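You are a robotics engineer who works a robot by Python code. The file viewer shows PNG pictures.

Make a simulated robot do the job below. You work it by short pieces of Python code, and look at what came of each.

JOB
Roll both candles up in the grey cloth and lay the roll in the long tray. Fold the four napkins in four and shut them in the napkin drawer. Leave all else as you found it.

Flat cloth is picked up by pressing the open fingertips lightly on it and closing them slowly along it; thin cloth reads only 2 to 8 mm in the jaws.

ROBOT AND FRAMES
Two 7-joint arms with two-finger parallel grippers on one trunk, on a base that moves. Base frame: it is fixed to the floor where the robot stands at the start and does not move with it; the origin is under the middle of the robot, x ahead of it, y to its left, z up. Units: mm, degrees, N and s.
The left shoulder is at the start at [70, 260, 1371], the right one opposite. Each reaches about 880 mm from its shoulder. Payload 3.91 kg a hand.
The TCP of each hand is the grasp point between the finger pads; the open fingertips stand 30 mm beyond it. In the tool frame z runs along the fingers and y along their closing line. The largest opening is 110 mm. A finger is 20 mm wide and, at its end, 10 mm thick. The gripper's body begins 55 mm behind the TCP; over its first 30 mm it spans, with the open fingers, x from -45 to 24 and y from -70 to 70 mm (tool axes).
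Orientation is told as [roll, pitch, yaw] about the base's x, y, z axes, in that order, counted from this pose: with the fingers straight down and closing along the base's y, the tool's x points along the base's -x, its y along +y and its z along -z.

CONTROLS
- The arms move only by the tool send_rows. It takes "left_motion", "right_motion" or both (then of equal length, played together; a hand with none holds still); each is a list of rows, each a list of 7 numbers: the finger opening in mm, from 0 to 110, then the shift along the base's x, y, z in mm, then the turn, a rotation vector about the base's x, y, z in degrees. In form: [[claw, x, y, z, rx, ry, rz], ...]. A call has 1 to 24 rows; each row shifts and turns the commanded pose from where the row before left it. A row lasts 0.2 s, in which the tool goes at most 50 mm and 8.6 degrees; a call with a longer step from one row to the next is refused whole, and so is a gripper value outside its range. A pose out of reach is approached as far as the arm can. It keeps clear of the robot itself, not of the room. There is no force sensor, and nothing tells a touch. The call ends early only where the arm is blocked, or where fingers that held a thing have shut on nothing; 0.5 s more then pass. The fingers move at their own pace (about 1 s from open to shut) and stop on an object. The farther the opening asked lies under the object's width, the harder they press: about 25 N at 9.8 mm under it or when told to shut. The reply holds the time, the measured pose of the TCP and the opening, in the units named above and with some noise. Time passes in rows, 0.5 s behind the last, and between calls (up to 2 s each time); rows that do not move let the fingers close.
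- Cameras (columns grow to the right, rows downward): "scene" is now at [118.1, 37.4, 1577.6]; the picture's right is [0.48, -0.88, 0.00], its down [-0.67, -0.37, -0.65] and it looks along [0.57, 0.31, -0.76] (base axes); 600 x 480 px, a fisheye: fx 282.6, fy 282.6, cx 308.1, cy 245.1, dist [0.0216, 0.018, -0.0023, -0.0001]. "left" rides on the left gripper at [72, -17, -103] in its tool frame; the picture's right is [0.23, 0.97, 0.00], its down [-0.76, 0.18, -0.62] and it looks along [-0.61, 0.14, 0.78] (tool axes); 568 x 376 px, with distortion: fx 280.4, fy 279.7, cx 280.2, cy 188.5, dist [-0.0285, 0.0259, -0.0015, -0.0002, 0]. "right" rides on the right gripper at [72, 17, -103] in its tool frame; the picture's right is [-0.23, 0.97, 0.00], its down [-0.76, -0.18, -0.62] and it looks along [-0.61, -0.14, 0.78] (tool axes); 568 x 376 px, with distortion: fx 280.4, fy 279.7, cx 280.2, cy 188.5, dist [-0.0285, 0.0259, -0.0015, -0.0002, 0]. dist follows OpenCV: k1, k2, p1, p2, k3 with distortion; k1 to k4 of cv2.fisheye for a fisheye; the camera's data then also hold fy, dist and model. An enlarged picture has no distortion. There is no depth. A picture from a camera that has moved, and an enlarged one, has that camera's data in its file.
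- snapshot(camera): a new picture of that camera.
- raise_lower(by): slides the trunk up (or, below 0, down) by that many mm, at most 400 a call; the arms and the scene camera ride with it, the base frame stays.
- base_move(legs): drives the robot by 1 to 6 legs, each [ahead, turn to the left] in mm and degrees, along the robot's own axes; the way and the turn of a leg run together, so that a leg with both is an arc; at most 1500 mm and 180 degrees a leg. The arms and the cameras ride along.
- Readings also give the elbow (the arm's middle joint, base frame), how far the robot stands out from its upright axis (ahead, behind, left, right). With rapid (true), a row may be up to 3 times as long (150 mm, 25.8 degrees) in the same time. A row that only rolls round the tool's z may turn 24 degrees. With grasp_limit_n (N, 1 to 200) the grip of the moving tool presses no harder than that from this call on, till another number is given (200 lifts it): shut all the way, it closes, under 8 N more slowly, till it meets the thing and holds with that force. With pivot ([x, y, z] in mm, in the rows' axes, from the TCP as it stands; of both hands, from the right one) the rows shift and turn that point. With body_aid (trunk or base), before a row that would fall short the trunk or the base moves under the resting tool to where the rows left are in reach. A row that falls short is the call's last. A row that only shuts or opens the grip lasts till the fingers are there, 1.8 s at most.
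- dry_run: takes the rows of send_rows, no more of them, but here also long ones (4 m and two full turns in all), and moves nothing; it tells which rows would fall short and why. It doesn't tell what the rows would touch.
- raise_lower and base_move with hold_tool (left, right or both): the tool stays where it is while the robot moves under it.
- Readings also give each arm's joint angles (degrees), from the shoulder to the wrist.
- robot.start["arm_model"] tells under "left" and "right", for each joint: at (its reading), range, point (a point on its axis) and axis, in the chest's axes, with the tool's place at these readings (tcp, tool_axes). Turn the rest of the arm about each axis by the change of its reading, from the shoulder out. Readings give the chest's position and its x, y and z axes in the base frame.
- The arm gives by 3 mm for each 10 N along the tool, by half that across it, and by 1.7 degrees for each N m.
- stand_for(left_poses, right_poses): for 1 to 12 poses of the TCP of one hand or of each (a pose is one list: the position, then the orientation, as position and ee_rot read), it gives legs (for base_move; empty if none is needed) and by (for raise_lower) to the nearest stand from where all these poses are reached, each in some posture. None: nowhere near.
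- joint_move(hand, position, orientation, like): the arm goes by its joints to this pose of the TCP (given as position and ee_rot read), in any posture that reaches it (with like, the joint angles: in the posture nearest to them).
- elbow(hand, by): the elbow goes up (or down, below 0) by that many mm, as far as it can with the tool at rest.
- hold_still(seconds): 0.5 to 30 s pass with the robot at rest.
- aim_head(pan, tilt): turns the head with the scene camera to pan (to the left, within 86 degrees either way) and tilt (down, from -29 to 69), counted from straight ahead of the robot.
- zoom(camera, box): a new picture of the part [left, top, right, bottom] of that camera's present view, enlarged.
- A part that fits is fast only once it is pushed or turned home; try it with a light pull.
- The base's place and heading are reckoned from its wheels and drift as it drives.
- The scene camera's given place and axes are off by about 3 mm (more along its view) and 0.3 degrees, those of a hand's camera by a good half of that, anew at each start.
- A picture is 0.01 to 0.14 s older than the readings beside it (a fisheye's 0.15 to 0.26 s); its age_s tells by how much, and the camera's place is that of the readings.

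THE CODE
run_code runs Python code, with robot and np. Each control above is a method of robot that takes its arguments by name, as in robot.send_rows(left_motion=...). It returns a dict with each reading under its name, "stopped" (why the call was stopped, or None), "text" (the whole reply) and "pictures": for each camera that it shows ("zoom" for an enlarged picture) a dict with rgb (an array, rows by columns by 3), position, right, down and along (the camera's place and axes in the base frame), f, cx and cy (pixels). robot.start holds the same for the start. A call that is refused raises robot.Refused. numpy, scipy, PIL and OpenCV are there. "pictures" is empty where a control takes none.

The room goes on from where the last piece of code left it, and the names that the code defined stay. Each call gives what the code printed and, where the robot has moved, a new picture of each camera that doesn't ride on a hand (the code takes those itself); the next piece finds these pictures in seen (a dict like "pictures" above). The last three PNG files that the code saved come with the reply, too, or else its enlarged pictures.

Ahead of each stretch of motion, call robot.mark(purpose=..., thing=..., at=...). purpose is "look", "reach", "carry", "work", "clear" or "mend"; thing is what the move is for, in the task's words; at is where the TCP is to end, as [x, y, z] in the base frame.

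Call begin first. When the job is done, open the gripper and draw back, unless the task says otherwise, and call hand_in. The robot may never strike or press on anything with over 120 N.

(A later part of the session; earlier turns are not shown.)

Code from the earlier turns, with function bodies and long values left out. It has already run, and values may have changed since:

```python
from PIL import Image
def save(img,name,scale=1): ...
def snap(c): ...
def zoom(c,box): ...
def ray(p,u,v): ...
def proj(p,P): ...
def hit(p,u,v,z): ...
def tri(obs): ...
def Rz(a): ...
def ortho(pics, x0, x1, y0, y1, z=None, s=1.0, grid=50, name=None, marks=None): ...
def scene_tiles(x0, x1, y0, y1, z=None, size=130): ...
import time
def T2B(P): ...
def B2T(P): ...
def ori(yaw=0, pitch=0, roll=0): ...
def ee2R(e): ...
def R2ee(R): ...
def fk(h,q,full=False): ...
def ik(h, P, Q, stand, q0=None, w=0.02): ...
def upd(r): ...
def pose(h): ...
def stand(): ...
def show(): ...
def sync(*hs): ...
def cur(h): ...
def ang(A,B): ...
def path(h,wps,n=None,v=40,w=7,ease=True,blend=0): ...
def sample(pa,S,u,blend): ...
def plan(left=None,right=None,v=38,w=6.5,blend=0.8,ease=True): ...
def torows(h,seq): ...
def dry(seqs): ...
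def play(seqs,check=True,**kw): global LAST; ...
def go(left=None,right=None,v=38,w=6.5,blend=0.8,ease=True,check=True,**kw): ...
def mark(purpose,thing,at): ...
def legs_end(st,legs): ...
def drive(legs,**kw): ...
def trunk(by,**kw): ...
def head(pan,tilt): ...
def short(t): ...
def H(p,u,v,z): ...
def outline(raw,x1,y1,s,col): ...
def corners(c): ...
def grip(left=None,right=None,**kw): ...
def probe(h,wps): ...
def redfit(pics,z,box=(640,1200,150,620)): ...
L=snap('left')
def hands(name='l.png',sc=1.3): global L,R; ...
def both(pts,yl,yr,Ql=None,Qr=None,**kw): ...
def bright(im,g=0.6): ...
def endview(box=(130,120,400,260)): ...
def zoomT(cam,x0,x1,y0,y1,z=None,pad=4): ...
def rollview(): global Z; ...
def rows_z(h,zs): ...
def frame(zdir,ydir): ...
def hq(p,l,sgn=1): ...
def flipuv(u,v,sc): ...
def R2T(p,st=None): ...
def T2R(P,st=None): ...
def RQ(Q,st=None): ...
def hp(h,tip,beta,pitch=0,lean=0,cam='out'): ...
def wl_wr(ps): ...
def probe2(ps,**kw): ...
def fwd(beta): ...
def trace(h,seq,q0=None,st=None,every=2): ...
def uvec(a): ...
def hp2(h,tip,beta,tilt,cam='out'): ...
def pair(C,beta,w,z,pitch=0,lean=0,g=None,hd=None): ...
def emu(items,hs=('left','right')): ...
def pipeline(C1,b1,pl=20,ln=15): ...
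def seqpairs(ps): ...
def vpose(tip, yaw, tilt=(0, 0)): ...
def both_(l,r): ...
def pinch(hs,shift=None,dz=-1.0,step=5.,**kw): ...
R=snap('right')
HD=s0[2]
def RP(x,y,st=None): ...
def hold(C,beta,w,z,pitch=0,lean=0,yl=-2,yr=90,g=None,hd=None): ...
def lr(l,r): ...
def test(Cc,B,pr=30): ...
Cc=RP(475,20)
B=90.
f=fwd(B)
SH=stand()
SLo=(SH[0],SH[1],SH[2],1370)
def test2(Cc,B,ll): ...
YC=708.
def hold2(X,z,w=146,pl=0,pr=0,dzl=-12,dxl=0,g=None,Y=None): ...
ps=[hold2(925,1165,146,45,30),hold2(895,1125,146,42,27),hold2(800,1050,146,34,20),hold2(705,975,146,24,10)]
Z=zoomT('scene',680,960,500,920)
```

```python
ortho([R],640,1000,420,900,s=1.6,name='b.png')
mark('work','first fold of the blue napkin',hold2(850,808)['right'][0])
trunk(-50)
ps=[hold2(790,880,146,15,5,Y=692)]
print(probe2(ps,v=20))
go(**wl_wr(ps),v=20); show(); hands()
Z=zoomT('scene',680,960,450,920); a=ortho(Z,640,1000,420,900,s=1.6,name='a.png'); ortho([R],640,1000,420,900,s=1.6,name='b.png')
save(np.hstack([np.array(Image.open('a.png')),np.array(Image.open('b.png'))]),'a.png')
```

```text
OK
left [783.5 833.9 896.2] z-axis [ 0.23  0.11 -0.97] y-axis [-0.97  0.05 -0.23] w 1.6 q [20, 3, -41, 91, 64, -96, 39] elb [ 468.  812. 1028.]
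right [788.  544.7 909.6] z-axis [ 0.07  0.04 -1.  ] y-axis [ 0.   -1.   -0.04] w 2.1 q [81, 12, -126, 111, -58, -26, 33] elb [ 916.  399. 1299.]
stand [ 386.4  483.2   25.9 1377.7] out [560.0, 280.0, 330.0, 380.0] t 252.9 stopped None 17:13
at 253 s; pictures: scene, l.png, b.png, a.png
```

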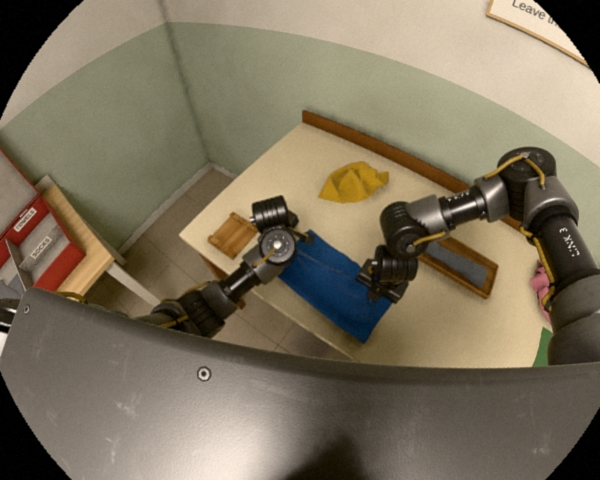

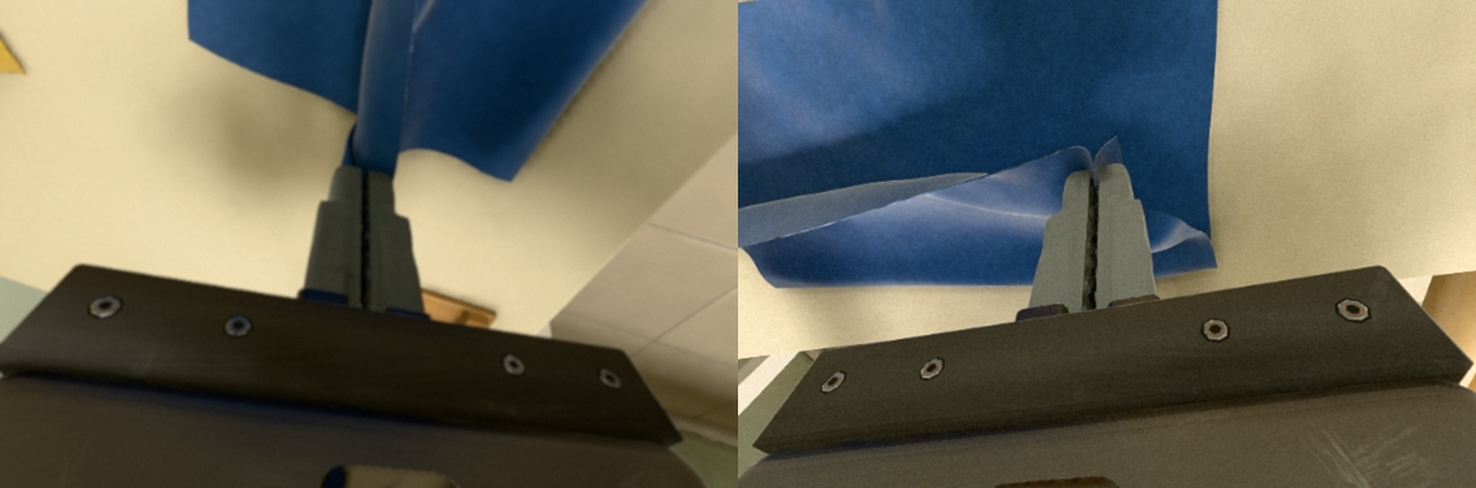

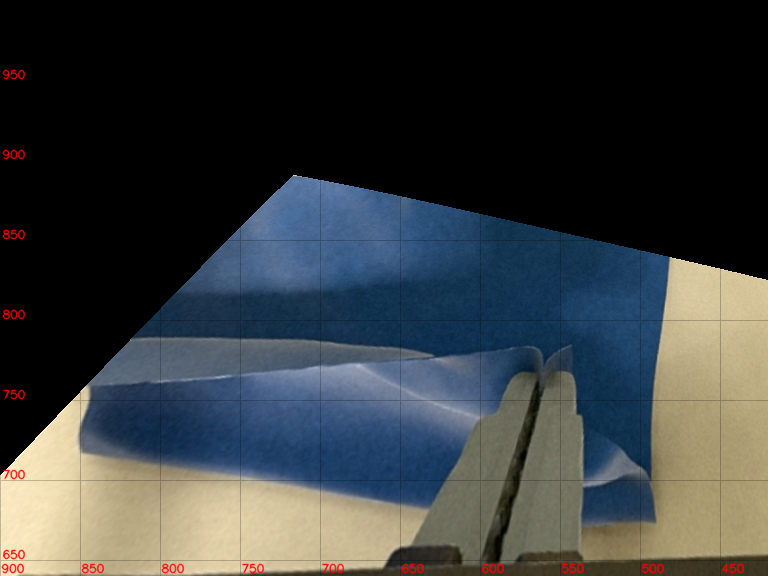

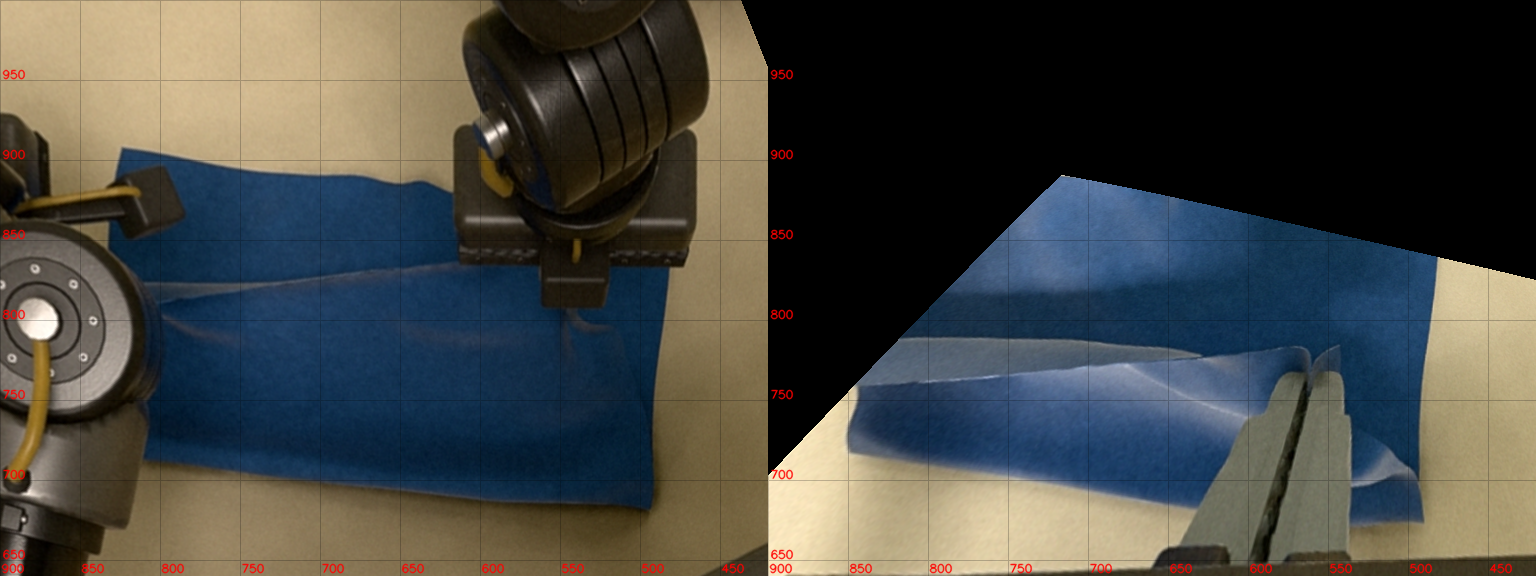

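```python
ps=[lr(vpose([832,822,832],83,8*uvec(HD)),vpose([822,533,836],175)),lr(vpose([858,816,808],81,(0,0)),vpose([842,527,809],173))]
print(probe2(ps,v=16))
go(**wl_wr(ps),v=16)
mark('clear','blue napkin',[850,520,880])
grip(left=26,right=26)
ps=[lr(vpose([862,820,835],81),vpose([846,522,840],173)),lr(vpose([800,850,880],60,(8,3)),vpose([880,500,880],178))]
for p in ps:
    for h in p: p[h]=p[h][:2]+(36,)
go(**wl_wr(ps),v=22); show(); hands()
Z=zoomT('scene',680,960,450,920); a=ortho(Z,640,1000,420,900,s=1.8,name='a.png')
```

```text
OK
left [796.8 848.  909.1] z-axis [ 0.13  0.06 -0.99] y-axis [-0.86  0.5  -0.09] w 35.6 q [17, -3, -15, 91, -3, -101, 52] elb [ 473.  783. 1027.]
right [880.6 500.1 909.7] z-axis [-0.  0. -1.] y-axis [-0.04 -1.    0.  ] w 35.1 q [81, 25, -122, 101, -56, -14, 13] elb [ 936.  315. 1309.]
stand [ 387.   483.5   25.9 1377.9] out [570.0, 280.0, 320.0, 470.0] t 258.8 stopped None 17:14
at 259 s; pictures: scene, l.png, a.png
```

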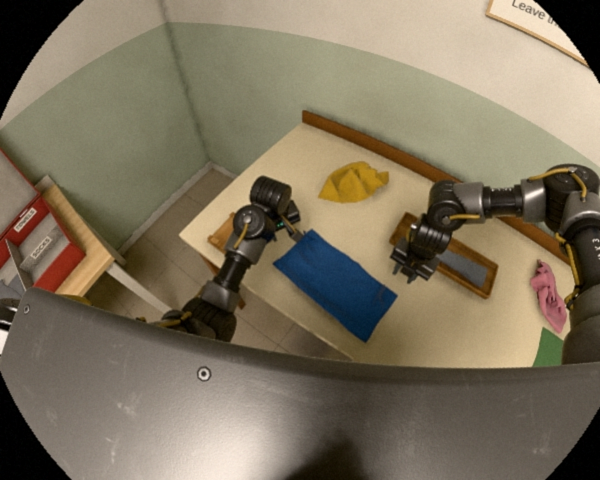

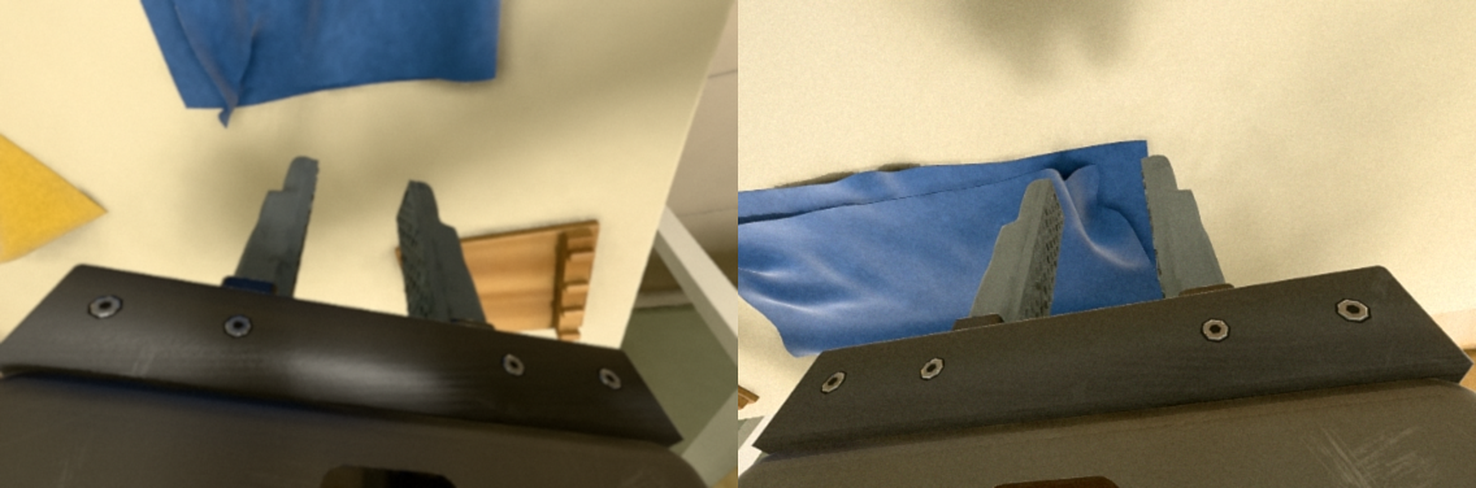

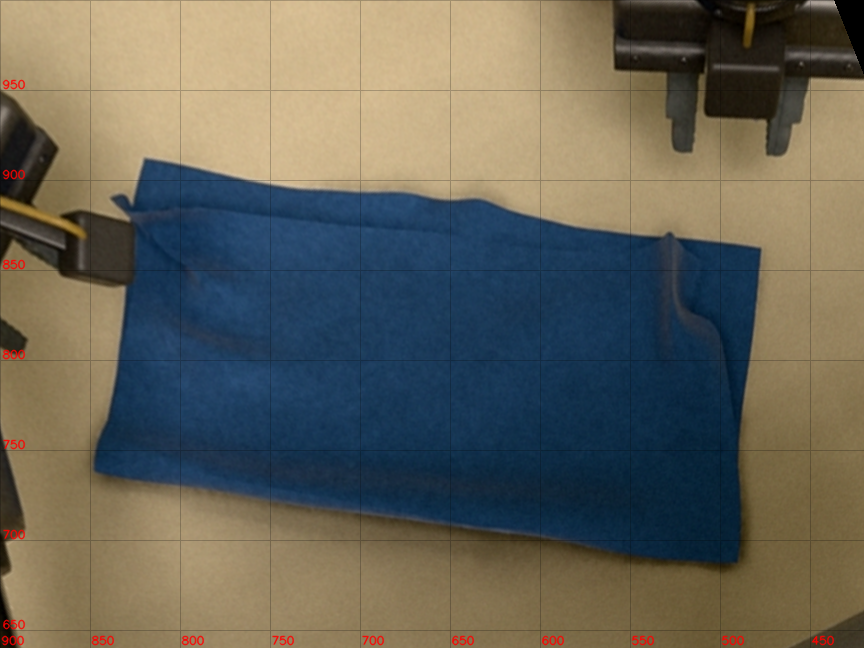

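```python
C2=np.array([800.,658.5]); b2=173; w2=74.5
mark('reach','middle line of the half-folded blue napkin',pair(C2,b2,w2,802,0,11)['right'][0])
pe=pair(C2,b2,w2,830,0,11,g=42)
ps=[{'left':vpose([760,770,868],25,(10,-3))+(42,),'right':vpose([880,580,862],176,(-6,0))+(42,)},pe]
print(probe2(ps+[pair(C2,b2,w2,800,0,11)]))
go(**wl_wr(ps),v=28); show(); hands()
a=ortho(R,820,920,590,710,s=5,grid=10,name='a.png'); ortho(L,670,770,610,730,s=5,grid=10,name='b.png')
save(np.hstack([np.array(Image.open('b.png')),np.array(Image.open('a.png'))]),'a.png')
```

```text
OK
left [720.5 667.3 858.6] z-axis [ 0.19 -0.02 -0.98] y-axis [0.12 0.99 0.01] w 41.6 q [3, -2, -34, 100, -20, -93, 20] elb [ 387.  737. 1002.]
right [879.8 648.5 859.1] z-axis [-0.19  0.03 -0.98] y-axis [-0.12 -0.99 -0.  ] w 41.1 q [73, 2, -120, 60, -54, 11, 5] elb [ 881.  451. 1254.]
stand [ 386.4  483.3   25.9 1378.2] out [610.0, 280.0, 320.0, 330.0] t 261.7 stopped None 17:15
at 262 s; pictures: scene, l.png, b.png, a.png
```

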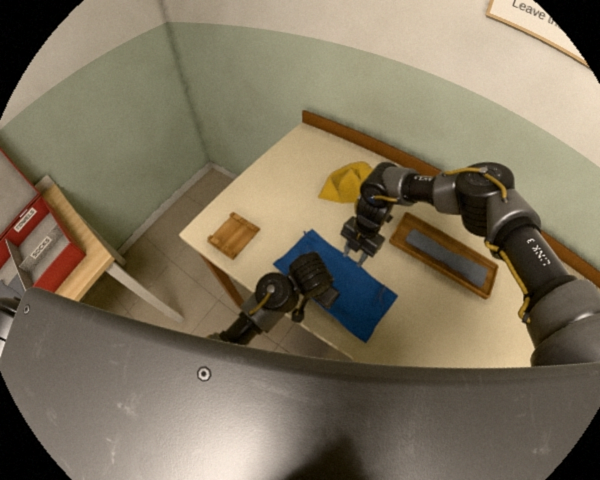

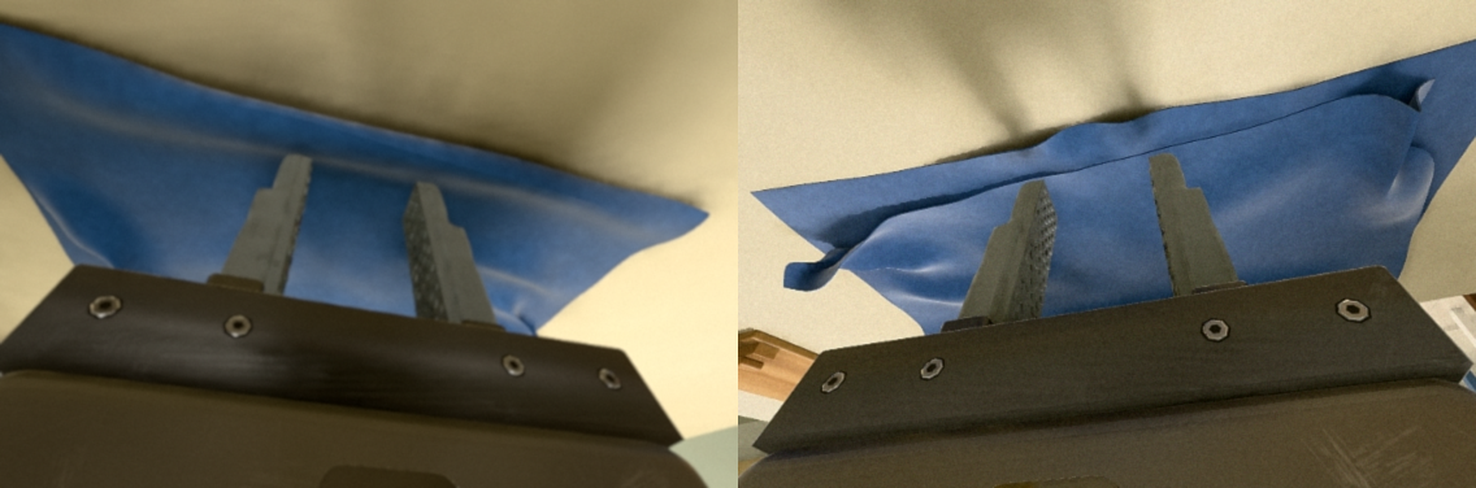

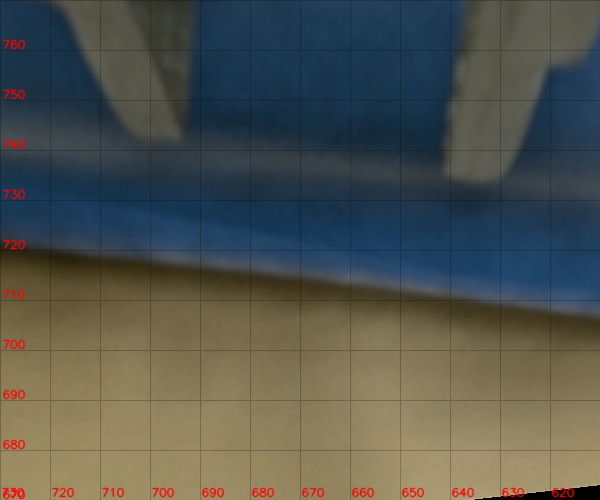

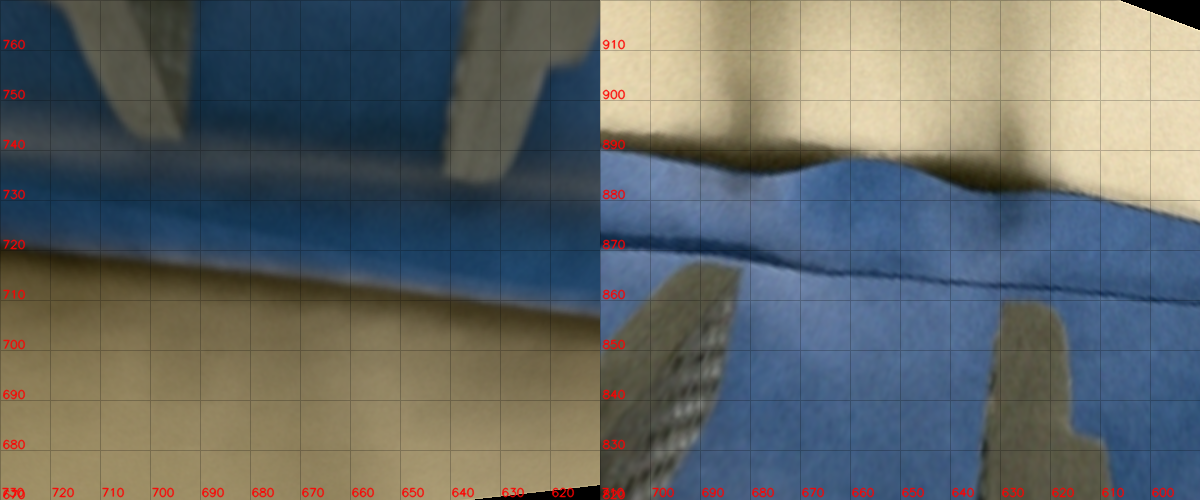

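```python
C2=np.array([798.,658.7]); w2=73.5
go(**wl_wr([pair(C2,b2,w2,812,0,11),pair(C2,b2,w2,801.3,0,11)]),v=10)
mark('work','second fold of the blue napkin',pair(C2,b2,w2,985,10,12)['right'][0])
ok=pinch(['left','right'])
if ok:
    s=seqpairs([pair(C2,b2,w2,z,0,11) for z in (802.5,803.5,804,812,828,845)]); play(s)
show(); hands()
```

```text
left off by [ 0.6 -1.   2.5]
left off by [ 0.8 -1.2  3. ]
right off by [0.5 0.7 2.9]
{'left': (3.0, [0.8, -1.2, 3.0]), 'right': (5.0, [0.5, 0.7, 2.9])}
left [719.9 667.6 874. ] z-axis [ 0.19 -0.02 -0.98] y-axis [0.12 0.99 0.01] w 1.9 q [2, -4, -33, 103, -20, -96, 19] elb [ 387.  730. 1003.]
right [877.2 648.8 873.9] z-axis [-0.19  0.02 -0.98] y-axis [-0.12 -0.99  0.  ] w 2.0 q [75, 3, -118, 63, -56, 9, 6] elb [ 886.  447. 1263.]
stand [ 386.5  483.3   25.9 1378.1] out [610.0, 280.0, 320.0, 340.0] t 272.3 stopped None 17:16
at 272 s; pictures: scene, l.png
```

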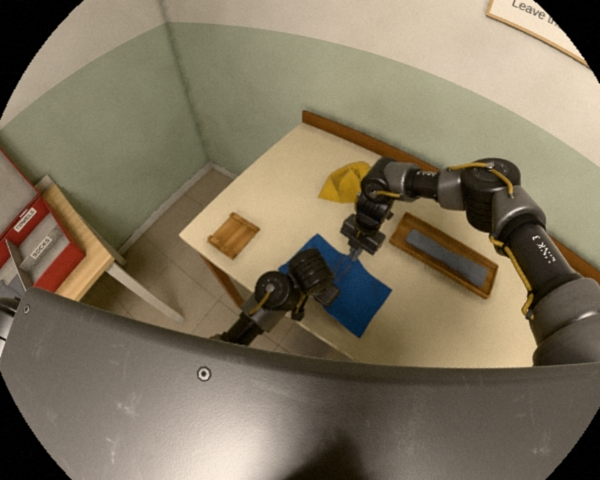

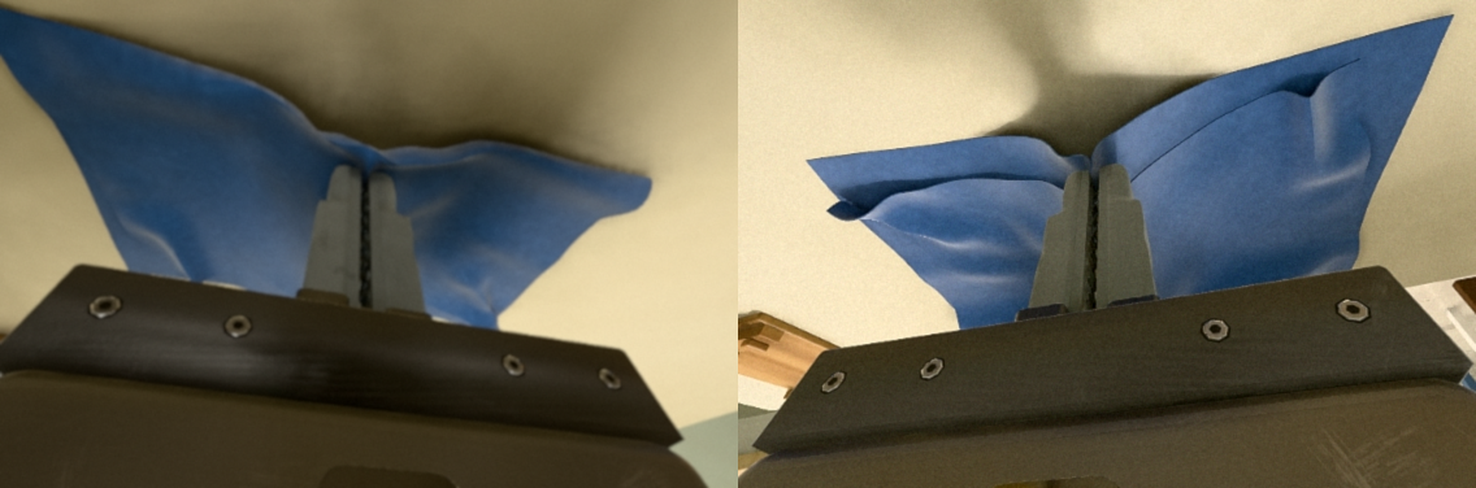

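```python
ps=[pair(C2,b2,w2,920,4,11),pair(C2,b2,w2+1,990,10,11)]
t=probe2(ps,v=22); print(t)
if t!='OK':
    trunk(45); ps=ps[1:]; print(probe2(ps,v=22))
go(**wl_wr(ps),v=22); show(); hands()
Z=zoomT('scene',680,900,560,760,900); save(bright(Z['rgb'],.8),'z.png')
```

```text
left[717. 667. 967.] of 8 row 5, 6, 7, 8 (row 5: the arm would meet the robot's body; short by 17.0 mm and 1.0 degrees; the last pose is in reach with the trunk moved by -50.0 mm
OK
left [ 713.3  666.  1018.3] z-axis [ 0.34  0.05 -0.94] y-axis [0.12 0.99 0.1 ] w 1.9 q [4, -2, -38, 121, -22, -107, 24] elb [ 392.  738. 1048.]
right [ 873.5  646.4 1020.5] z-axis [-0.04  0.1  -0.99] y-axis [-0.12 -0.99 -0.09] w 2.0 q [85, 11, -112, 89, -61, -4, 21] elb [ 920.  408. 1380.]
stand [ 386.8  483.5   25.9 1422.4] out [580.0, 280.0, 320.0, 380.0] t 275.4 stopped None 17:16
at 276 s; pictures: scene, l.png, z.png
```

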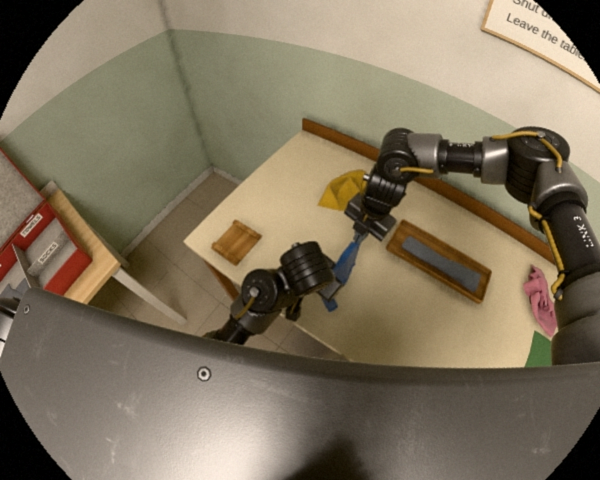

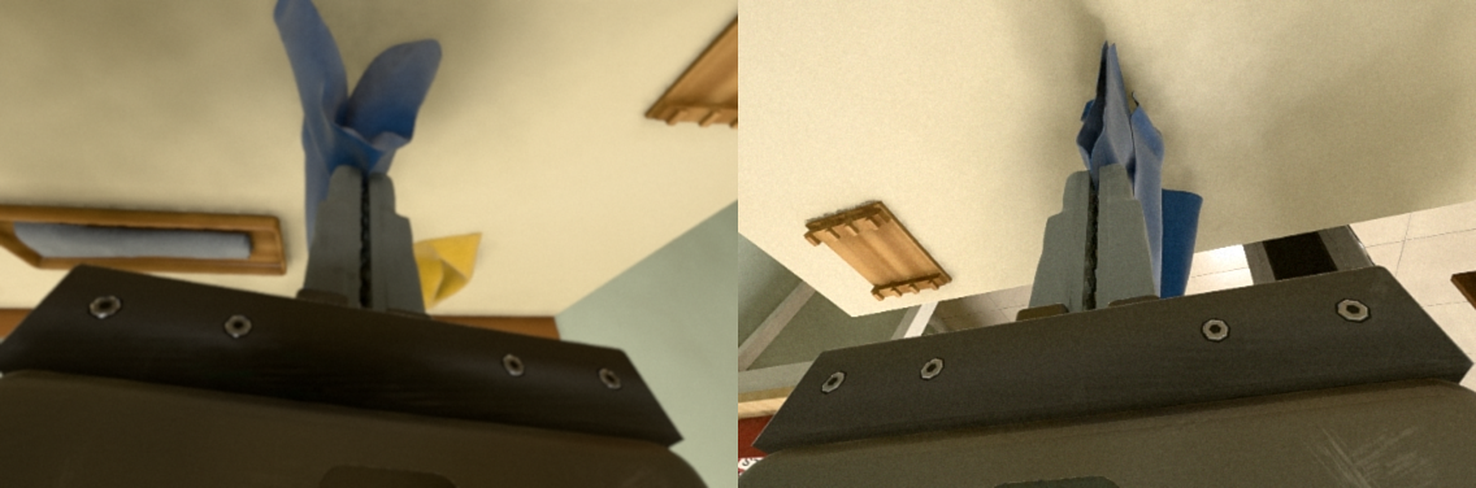

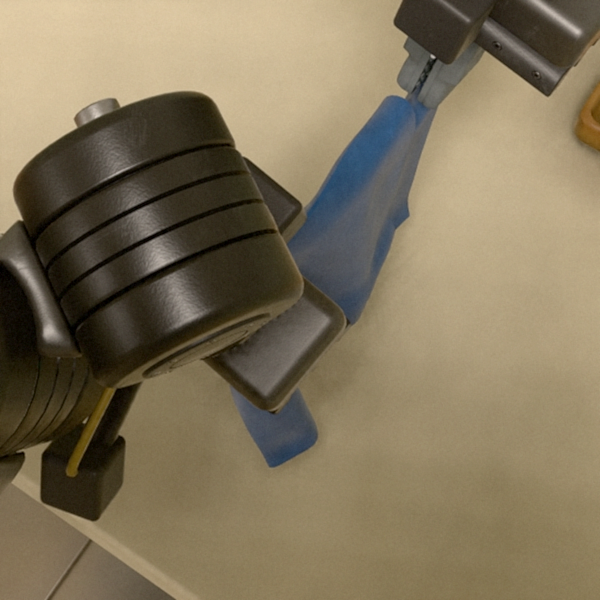

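```python
s1=stand(); ZD=668.
def deliver_items(st,Yc,x0=612,x1=440,zd=ZD,ln=11,p0=8,p1=4,w=w2+1):
    hd=st[2]; sth=(st[0],st[1],hd,s1[3])
    return [(sth,pair([x0,Yc],90,w,zd+175+s1[3]-st[3],p0,ln,hd=hd)),(st,pair([x0,Yc],90,w,zd+175,p0,ln,hd=hd)),(st,pair([(x0+x1)/2,Yc],90,w,zd+85,(p0+p1)/2,ln,hd=hd)),(st,pair([x1,Yc],90,w,zd+8,p1,ln,hd=hd)),(st,pair([x1-10,Yc],90,w,zd+130,p1,ln,hd=hd))]
for back in (130,170,220):
    for hd in (-48,-56,-64):
        st=(s1[0]-back*np.cos(np.radians(s1[2])),s1[1]-back*np.sin(np.radians(s1[2])),hd,1275)
        print(back,hd,np.round(st[:2]),emu(deliver_items(st,95)).replace('\n',' | ')[:330])
```

```text
130 -48 [270. 427.] left hand would fall short: row 1, 2, 3 (row 1: the arm would meet the robot's body; short by 65.0 mm and 8.0 degrees; another posture of the arm reaches the last pose
130 -56 [270. 427.] left hand would fall short: row 1, 2, 3 (row 1: the arm would meet the robot's body; short by 107.0 mm and 1.0 degrees; another posture of the arm reaches the last pose
130 -64 [270. 427.] left hand would fall short: row 1, 2, 3 (row 1: the arm would meet the robot's body; short by 150.0 mm and 7.0 degrees; another posture of the arm reaches the last pose
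170 -48 [234. 409.] left hand would fall short: row 1, 2, 3 (row 1: the arm would meet the robot's body; short by 102.0 mm and 8.0 degrees; another posture of the arm reaches the last pose
170 -56 [234. 409.] left hand would fall short: row 1, 2, 3 (row 1: the arm would meet the robot's body; short by 146.0 mm and 2.0 degrees; another posture of the arm reaches the last pose
170 -64 [234. 409.] left hand would fall short: row 1, 2, 3 (row 1: the arm would meet the robot's body; short by 190.0 mm and 7.0 degrees; another posture of the arm reaches the last pose | right hand would fall short: row 1, 2, 3 (row 1: joint 2 at its end (1 is at the shoulder); short by 32.0 mm and 1.0 degrees; another posture of the arm reache
220 -48 [189. 387.] left hand would fall short: row 1, 2, 3, 5 (row 1: the arm would meet the robot's body; short by 149.0 mm and 9.0 degrees; another posture of the arm reaches the last pose
220 -56 [189. 387.] left hand would fall short: row 1, 2, 3 (row 1: the arm would meet the robot's body; short by 195.0 mm and 2.0 degrees; another posture of the arm reaches the last pose | right hand would fall short: row 1, 2 (row 1: joint 2 at its end (1 is at the shoulder); short by 17.0 mm and 0.0 degrees; another posture of the arm reaches t
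220 -64 [189. 387.] left hand would fall short: row 1, 2, 3 (row 1: the arm would meet the robot's body; short by 241.0 mm and 7.0 degrees; another posture of the arm reaches the last pose | right hand would fall short: row 1, 2, 3 (row 1: joint 2 at its end (1 is at the shoulder); short by 79.0 mm and 2.0 degrees; another posture of the arm reache
at 277 s; pictures: scene
```

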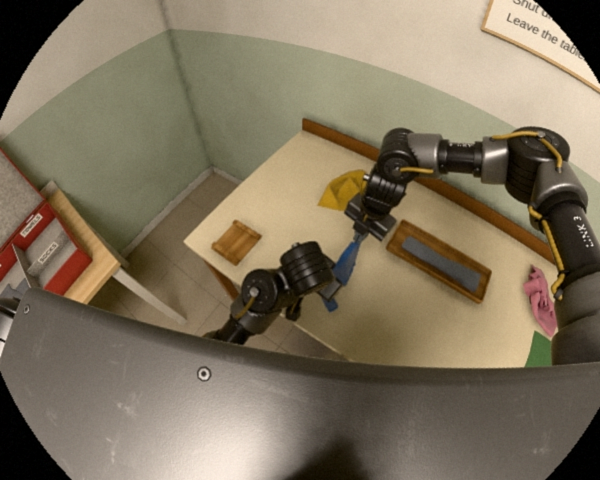

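```python
def pairT(C,beta,w,z,tl,tr,g=None):
    u=uvec(beta)
    return {'left':hp2('left',list(np.array(C)+w*u)+[z],beta,np.array(tl,float))+(g,),'right':hp2('right',list(np.array(C)-w*u)+[z],beta,np.array(tr,float))+(g,)}
def deliver2(st,Yc,tl0,tl1,x0=612,x1=440,zd=ZD,w=w2+1):
    hd=st[2]; sth=(st[0],st[1],hd,s1[3]); tl0=np.array(tl0,float); tl1=np.array(tl1,float); tr=np.array([6,8.])
    return [(sth,pairT([x0-40,Yc],90,w,zd+175+s1[3]-st[3],tl0,tr)),(st,pairT([x0,Yc],90,w,zd+175,tl0,tr)),(st,pairT([(x0+x1)/2,Yc],90,w,zd+85,(tl0+tl1)/2,tr)),(st,pairT([x1,Yc],90,w,zd+8,tl1,tr)),(st,pairT([x1-10,Yc],90,w,zd+130,tl1,tr))]
t0=time.time()
for back,hd in ((130,-45),(170,-40),(170,-48),(220,-38)):
    st=(s1[0]-back*np.cos(np.radians(s1[2])),s1[1]-back*np.sin(np.radians(s1[2])),hd,1290)
    for tl0,tl1 in (((20,-8),(12,-10)),((25,0),(15,-8)),((32,-10),(15,-8))):
        print(back,hd,tl0,tl1,emu(deliver2(st,95,tl0,tl1)).replace('\n',' | ')[:250])
print(time.time()-t0)
```

```text
130 -45 (20, -8) (12, -10) left hand would fall short: row 1, 2 (row 1: the arm would meet the robot's body; short by 12.0 mm and 13.0 degrees; another posture of the arm reaches the last pose
130 -45 (25, 0) (15, -8) left hand would fall short: row 1, 2, 3 (row 1: the arm would meet the robot's body; short by 14.0 mm and 20.0 degrees; another posture of the arm reaches the last pose
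130 -45 (32, -10) (15, -8) left hand would fall short: row 1 (row 1: joint 6 at its end (1 is at the shoulder); short by 3.0 mm and 7.0 degrees; another posture of the arm reaches the last pose
170 -40 (20, -8) (12, -10) left hand would fall short: row 1, 2, 3 (row 1: the arm would meet the robot's body; short by 25.0 mm and 18.0 degrees; another posture of the arm reaches the last pose
170 -40 (25, 0) (15, -8) left hand would fall short: row 1, 2, 3 (row 1: the arm would meet the robot's body; short by 27.0 mm and 24.0 degrees; another posture of the arm reaches the last pose
170 -40 (32, -10) (15, -8) every row is in reach
170 -48 (20, -8) (12, -10) left hand would fall short: row 1, 2, 3 (row 1: the arm would meet the robot's body; short by 55.0 mm and 15.0 degrees; another posture of the arm reaches the last pose
170 -48 (25, 0) (15, -8) left hand would fall short: row 1, 2, 3 (row 1: the arm would meet the robot's body; short by 54.0 mm and 22.0 degrees; another posture of the arm reaches the last pose
170 -48 (32, -10) (15, -8) left hand would fall short: row 1 (row 1: joint 6 at its end (1 is at the shoulder); short by 13.0 mm and 6.0 degrees; another posture of the arm reaches the last pose
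220 -38 (20, -8) (12, -10) left hand would fall short: row 1, 2, 3 (row 1: the arm would meet the robot's body; short by 56.0 mm and 20.0 degrees; another posture of the arm reaches the last pose
220 -38 (25, 0) (15, -8) left hand would fall short: row 1, 2, 3 (row 1: the arm would meet the robot's body; short by 56.0 mm and 26.0 degrees; another posture of the arm reaches the last pose
220 -38 (32, -10) (15, -8) every row is in reach
1.3650627136230469
at 277 s; pictures: scene
```

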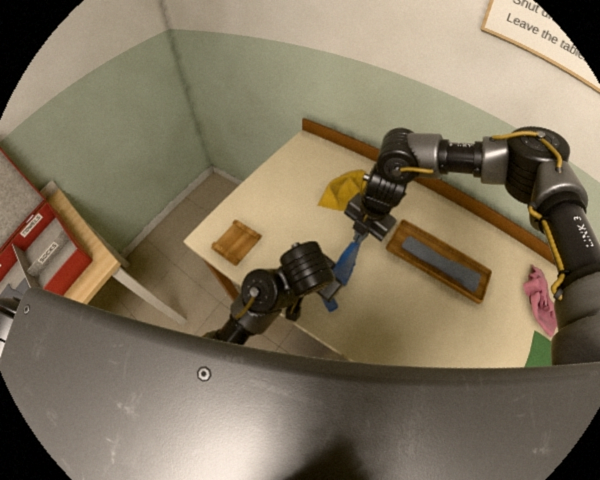

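```python
mark('carry','folded blue napkin to the drawer',[445,20,705])
drive([[-190,0],[0,-38-s1[2]]]); head(0,66); show(); hands()
Z=zoomT('scene',300,700,-340,260,720); ortho(Z,250,760,-380,320,z=755,s=1.5,name='a.png')
```

```text
left [ 528.2  188.2 1018.4] z-axis [ 0.2  -0.28 -0.94] y-axis [0.94 0.33 0.1 ] w 1.9 q [4, -2, -38, 121, -22, -107, 24] elb [ 449.  506. 1048.]
right [ 581.9   36.7 1020.5] z-axis [ 0.07  0.08 -0.99] y-axis [-0.94 -0.33 -0.09] w 2.0 q [85, 11, -112, 89, -61, -4, 21] elb [ 390. -111. 1380.]
stand [ 218.7  399.5  -37.1 1422.5] out [580.0, 280.0, 320.0, 380.0] t 283.4 stopped None 17:17
at 284 s; pictures: scene, l.png, a.png
```

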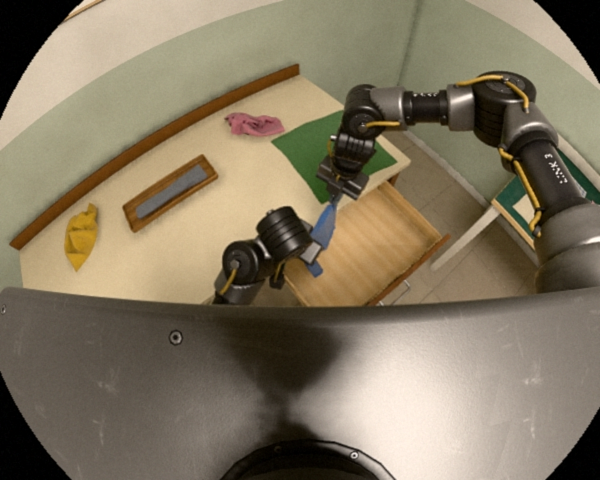

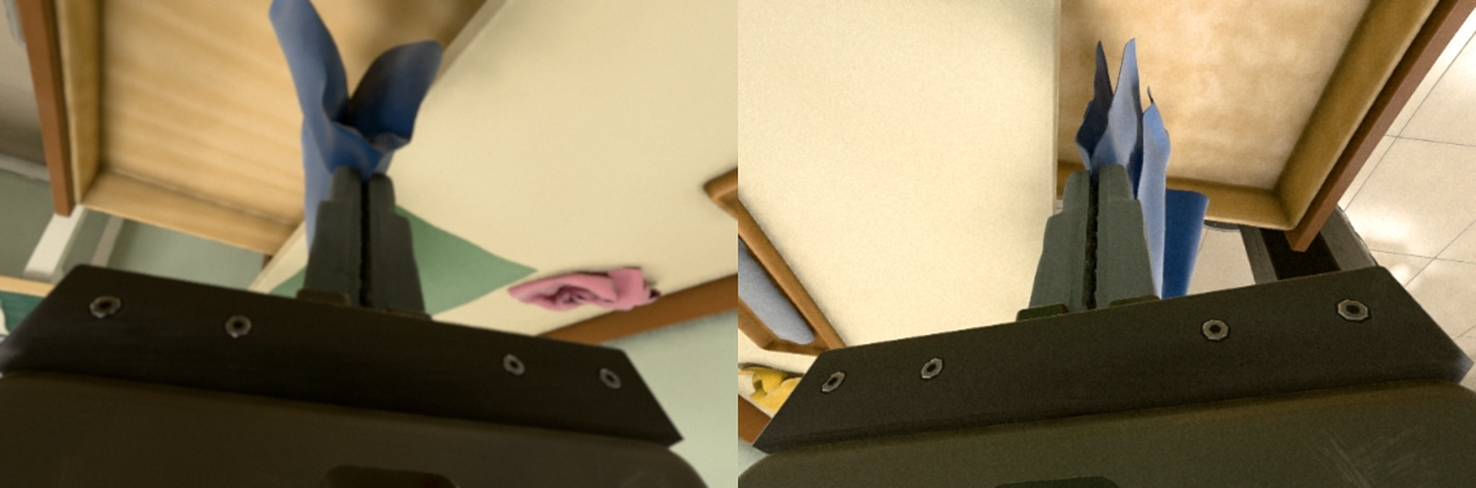

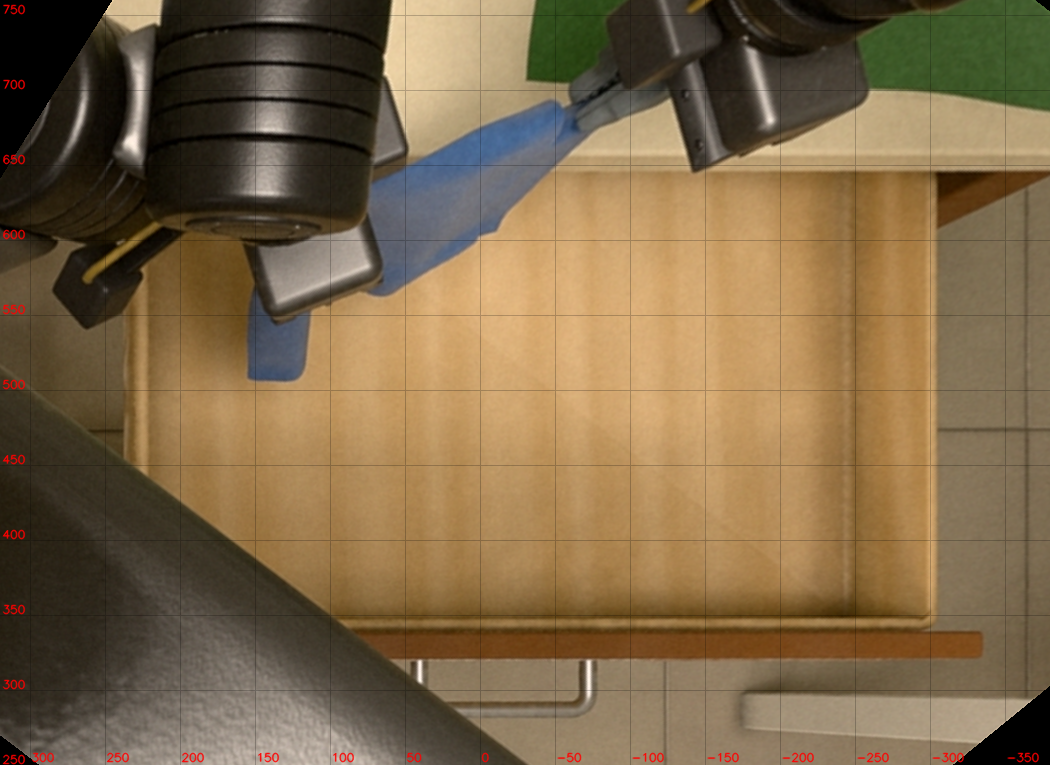

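```python
Za=zoomT('scene',310,400,-340,-220,720); Zb=zoom('left',[20,100,130,180]); Zc=zoom('right',[380,120,480,200])
save(Za['rgb'],'z.png'); save(np.vstack([Zb['rgb'],Zc['rgb']]),'l.png')
```

```text
at 284 s; pictures: z.png, l.png
```

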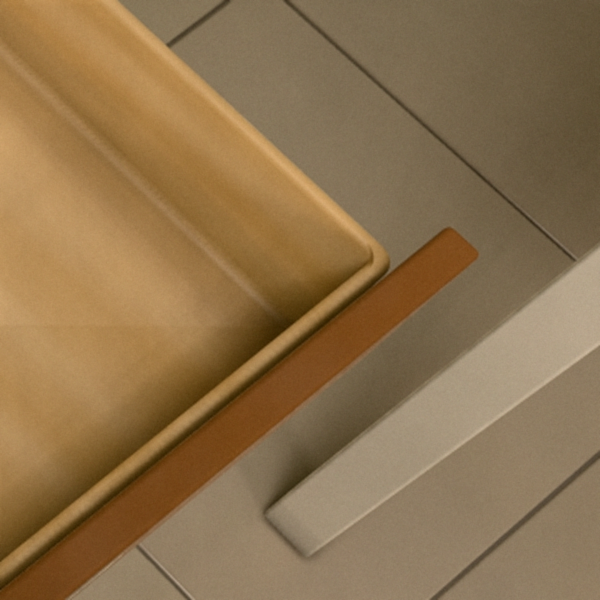

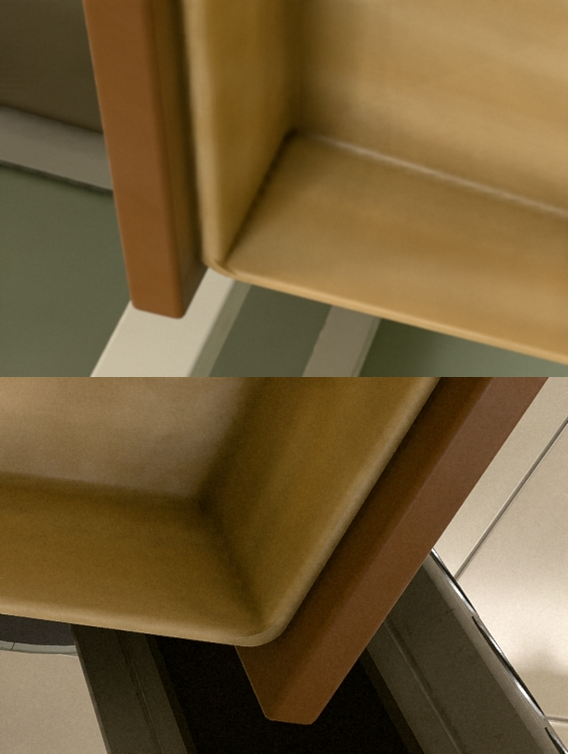

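```python
for nm,a,b in(('rim corner',(371,258),(226,265)),('front panel top outer corner',(479,255),(133,306))):
    X,e=tri([(Za,*a),(Zb,*b)]); print(nm,B2T(X).round(1),np.round(e,1))
for z in (660,665,670,675,680):
    print(z,'scene floor line Y',H(Za,[100,200,280],[145,243,322],z)[:,1].round(1),'left',H(Zb,[300,430,560],[130,170,210],z)[:,:2].round(1).tolist(),'right corner',H(Zc,200.,500-377.,z).round(1))
print(H(Zc,265.,622-377.,742))
```

```text
rim corner [ 347.8 -299.9  749.9] [0.6 0.6]
front panel top outer corner [ 320.4 -326.4  764.2] [0.8 0.8]
660 scene floor line Y [-308.9 -308.2 -307.4] left [[346.2, -318.7], [398.3, -319.0], [454.8, -319.4]] right corner [338.8 228.2 660. ]
665 scene floor line Y [-305.5 -304.8 -304. ] left [[347.7, -311.8], [399.1, -312.1], [455.0, -312.5]] right corner [341.4 225.2 665. ]
670 scene floor line Y [-302.1 -301.4 -300.7] left [[349.1, -304.8], [400.0, -305.2], [455.2, -305.6]] right corner [344.1 222.2 670. ]
675 scene floor line Y [-298.7 -298.  -297.3] left [[350.6, -297.9], [400.8, -298.3], [455.4, -298.6]] right corner [346.8 219.2 675. ]
680 scene floor line Y [-295.3 -294.7 -293.9] left [[352.0, -291.0], [401.7, -291.3], [455.6, -291.7]] right corner [349.4 216.2 680. ]
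[339.35 224.3  742.  ]
at 284 s; pictures: none, as the robot has not moved
```

```python
ZD=675.; Yc=92; w=w2+1; s2=stand(); SL2=(s2[0],s2[1],s2[2],s2[3]-132)
tr=(6,8)
pA=pairT([580,Yc],90,w,992,(32,-10),tr)
pB=[pairT([620,Yc],90,w,853,(32,-10),tr),pairT([588,Yc],90,w,832,(29,-10),tr),pairT([520,Yc],90,w,762,(20,-9),tr),pairT([450,Yc],90,w,690,(11,-8),(8,8))]
print(emu([(s2,pA),(SL2,pairT([580,Yc],90,w,860,(32,-10),tr))]+[(SL2,p) for p in pB]+[(SL2,pairT([448,Yc],90,w,800,(11,-8),(8,8)))]))
```

```text
left hand would fall short: row 1, 2 (row 1: the arm would meet the robot's body; short by 6.0 mm and 5.0 degrees; another posture of the arm reaches the last pose
at 284 s; pictures: scene
```

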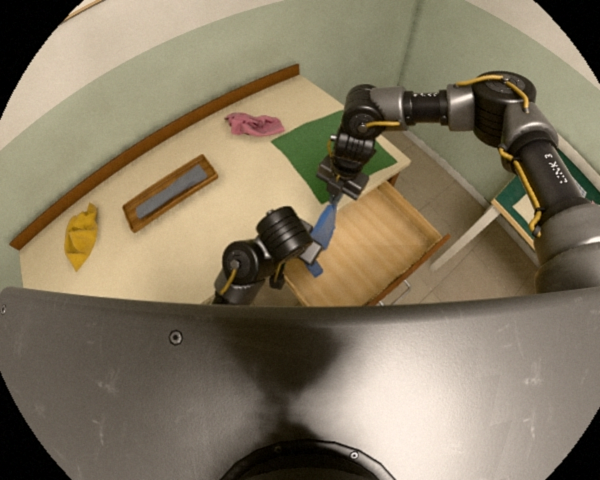

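```python
best=None
for tl in ((34,-16),(30,-18),(36,-10),(38,-15),(26,-20)):
    for bt in (98,90):
        pA=pairT([572,Yc],bt,w,992,tl,tr)
        t=probe2([pA],v=20)
        t2=emu([(s2,pA)]+[(SL2,p) for p in pB])
        print(tl,bt,t[:60],'|',t2[:120])
        if t=='OK' and 'short' not in t2 and best is None: best=pA
```

```text
(34, -16) 98 OK | every row is in reach
(34, -16) 90 OK | every row is in reach
(30, -18) 98 OK | every row is in reach
(30, -18) 90 OK | every row is in reach
(36, -10) 98 OK | left hand would fall short: row 1, 2 (row 1: joint 6 at its end (1 is at the shoulder); short by 3.0 mm and 4.0 degrees;
(36, -10) 90 OK | left hand would fall short: row 2 (row 2: the arm would meet the robot's body; short by 35.0 mm and 2.0 degrees; another
(38, -15) 98 OK | every row is in reach
(38, -15) 90 OK | every row is in reach
(26, -20) 98 OK | every row is in reach
(26, -20) 90 OK | every row is in reach
at 284 s; pictures: scene
```

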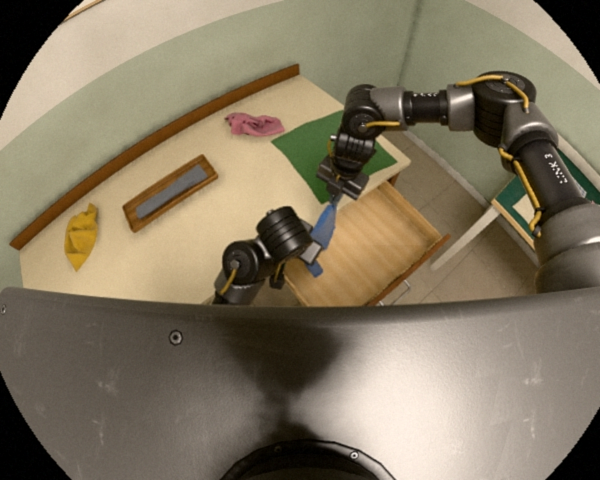

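```python
go(**wl_wr([pairT([572,Yc],90,w,1000,(30,-18),tr)]),v=20)
trunk(-132); show(); hands()
```

```text
left [557.4 175.7 893.2] z-axis [ 0.49 -0.3  -0.82] y-axis [ 0.86 -0.    0.51] w 1.9 q [19, 6, -55, 117, -37, -109, 32] elb [552. 495. 937.]
right [568.9  13.5 898.1] z-axis [ 0.1   0.14 -0.99] y-axis [-0.99 -0.   -0.1 ] w 2.0 q [84, 18, -108, 92, -61, -4, 36] elb [ 357. -141. 1242.]
stand [ 218.5  399.8  -37.1 1290.6] out [570.0, 280.0, 360.0, 420.0] t 288.3 stopped None 17:19
at 289 s; pictures: scene, l.png
```

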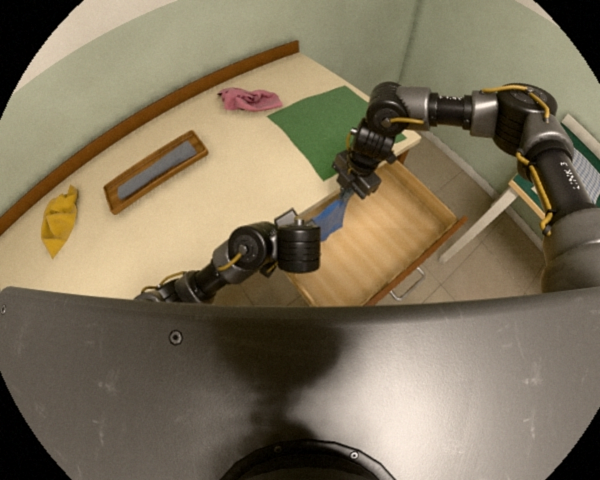

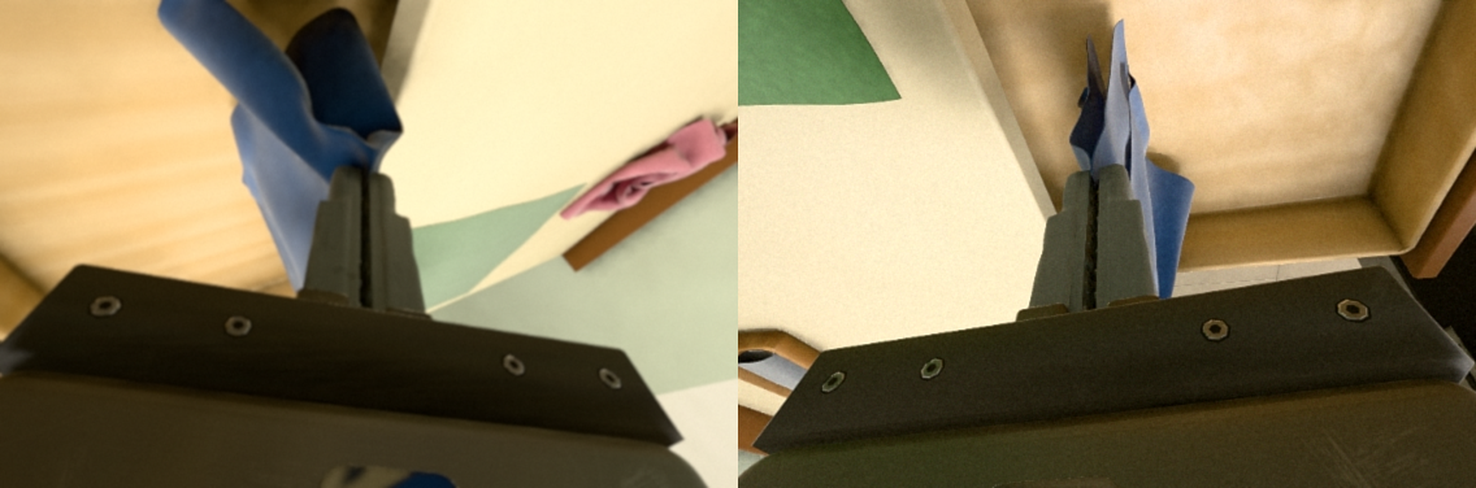

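```python
pB=[pairT([618,Yc],90,w,858,(32,-14),tr),pairT([585,Yc],90,w,833,(29,-12),tr),pairT([520,Yc],90,w,764,(20,-9),tr),pairT([452,Yc],90,w,697,(11,-8),(8,8)),pairT([447,Yc],90,w,690,(10,-8),(8,8))]
t=probe2(pB,v=18,blend=.5); print(t)
go(**wl_wr(pB),v=18,blend=.5); show(); hands()
Z=zoomT('scene',380,650,-40,220,690); save(bright(Z['rgb'],.8),'z.png')
```

```text
OK
left [442.1 170.7 718.3] z-axis [ 0.18 -0.14 -0.97] y-axis [0.98 0.   0.18] w 1.9 q [14, 1, -65, 88, -30, -87, 42] elb [502. 484. 926.]
right [442.9  13.4 719.5] z-axis [ 0.14  0.14 -0.98] y-axis [-0.99  0.   -0.14] w 2.0 q [64, 28, -118, 93, -39, -20, 20] elb [ 269. -155. 1123.]
stand [ 218.7  399.6  -37.1 1290.4] out [490.0, 280.0, 330.0, 490.0] t 293.4 stopped None 17:19
at 294 s; pictures: scene, l.png, z.png
```

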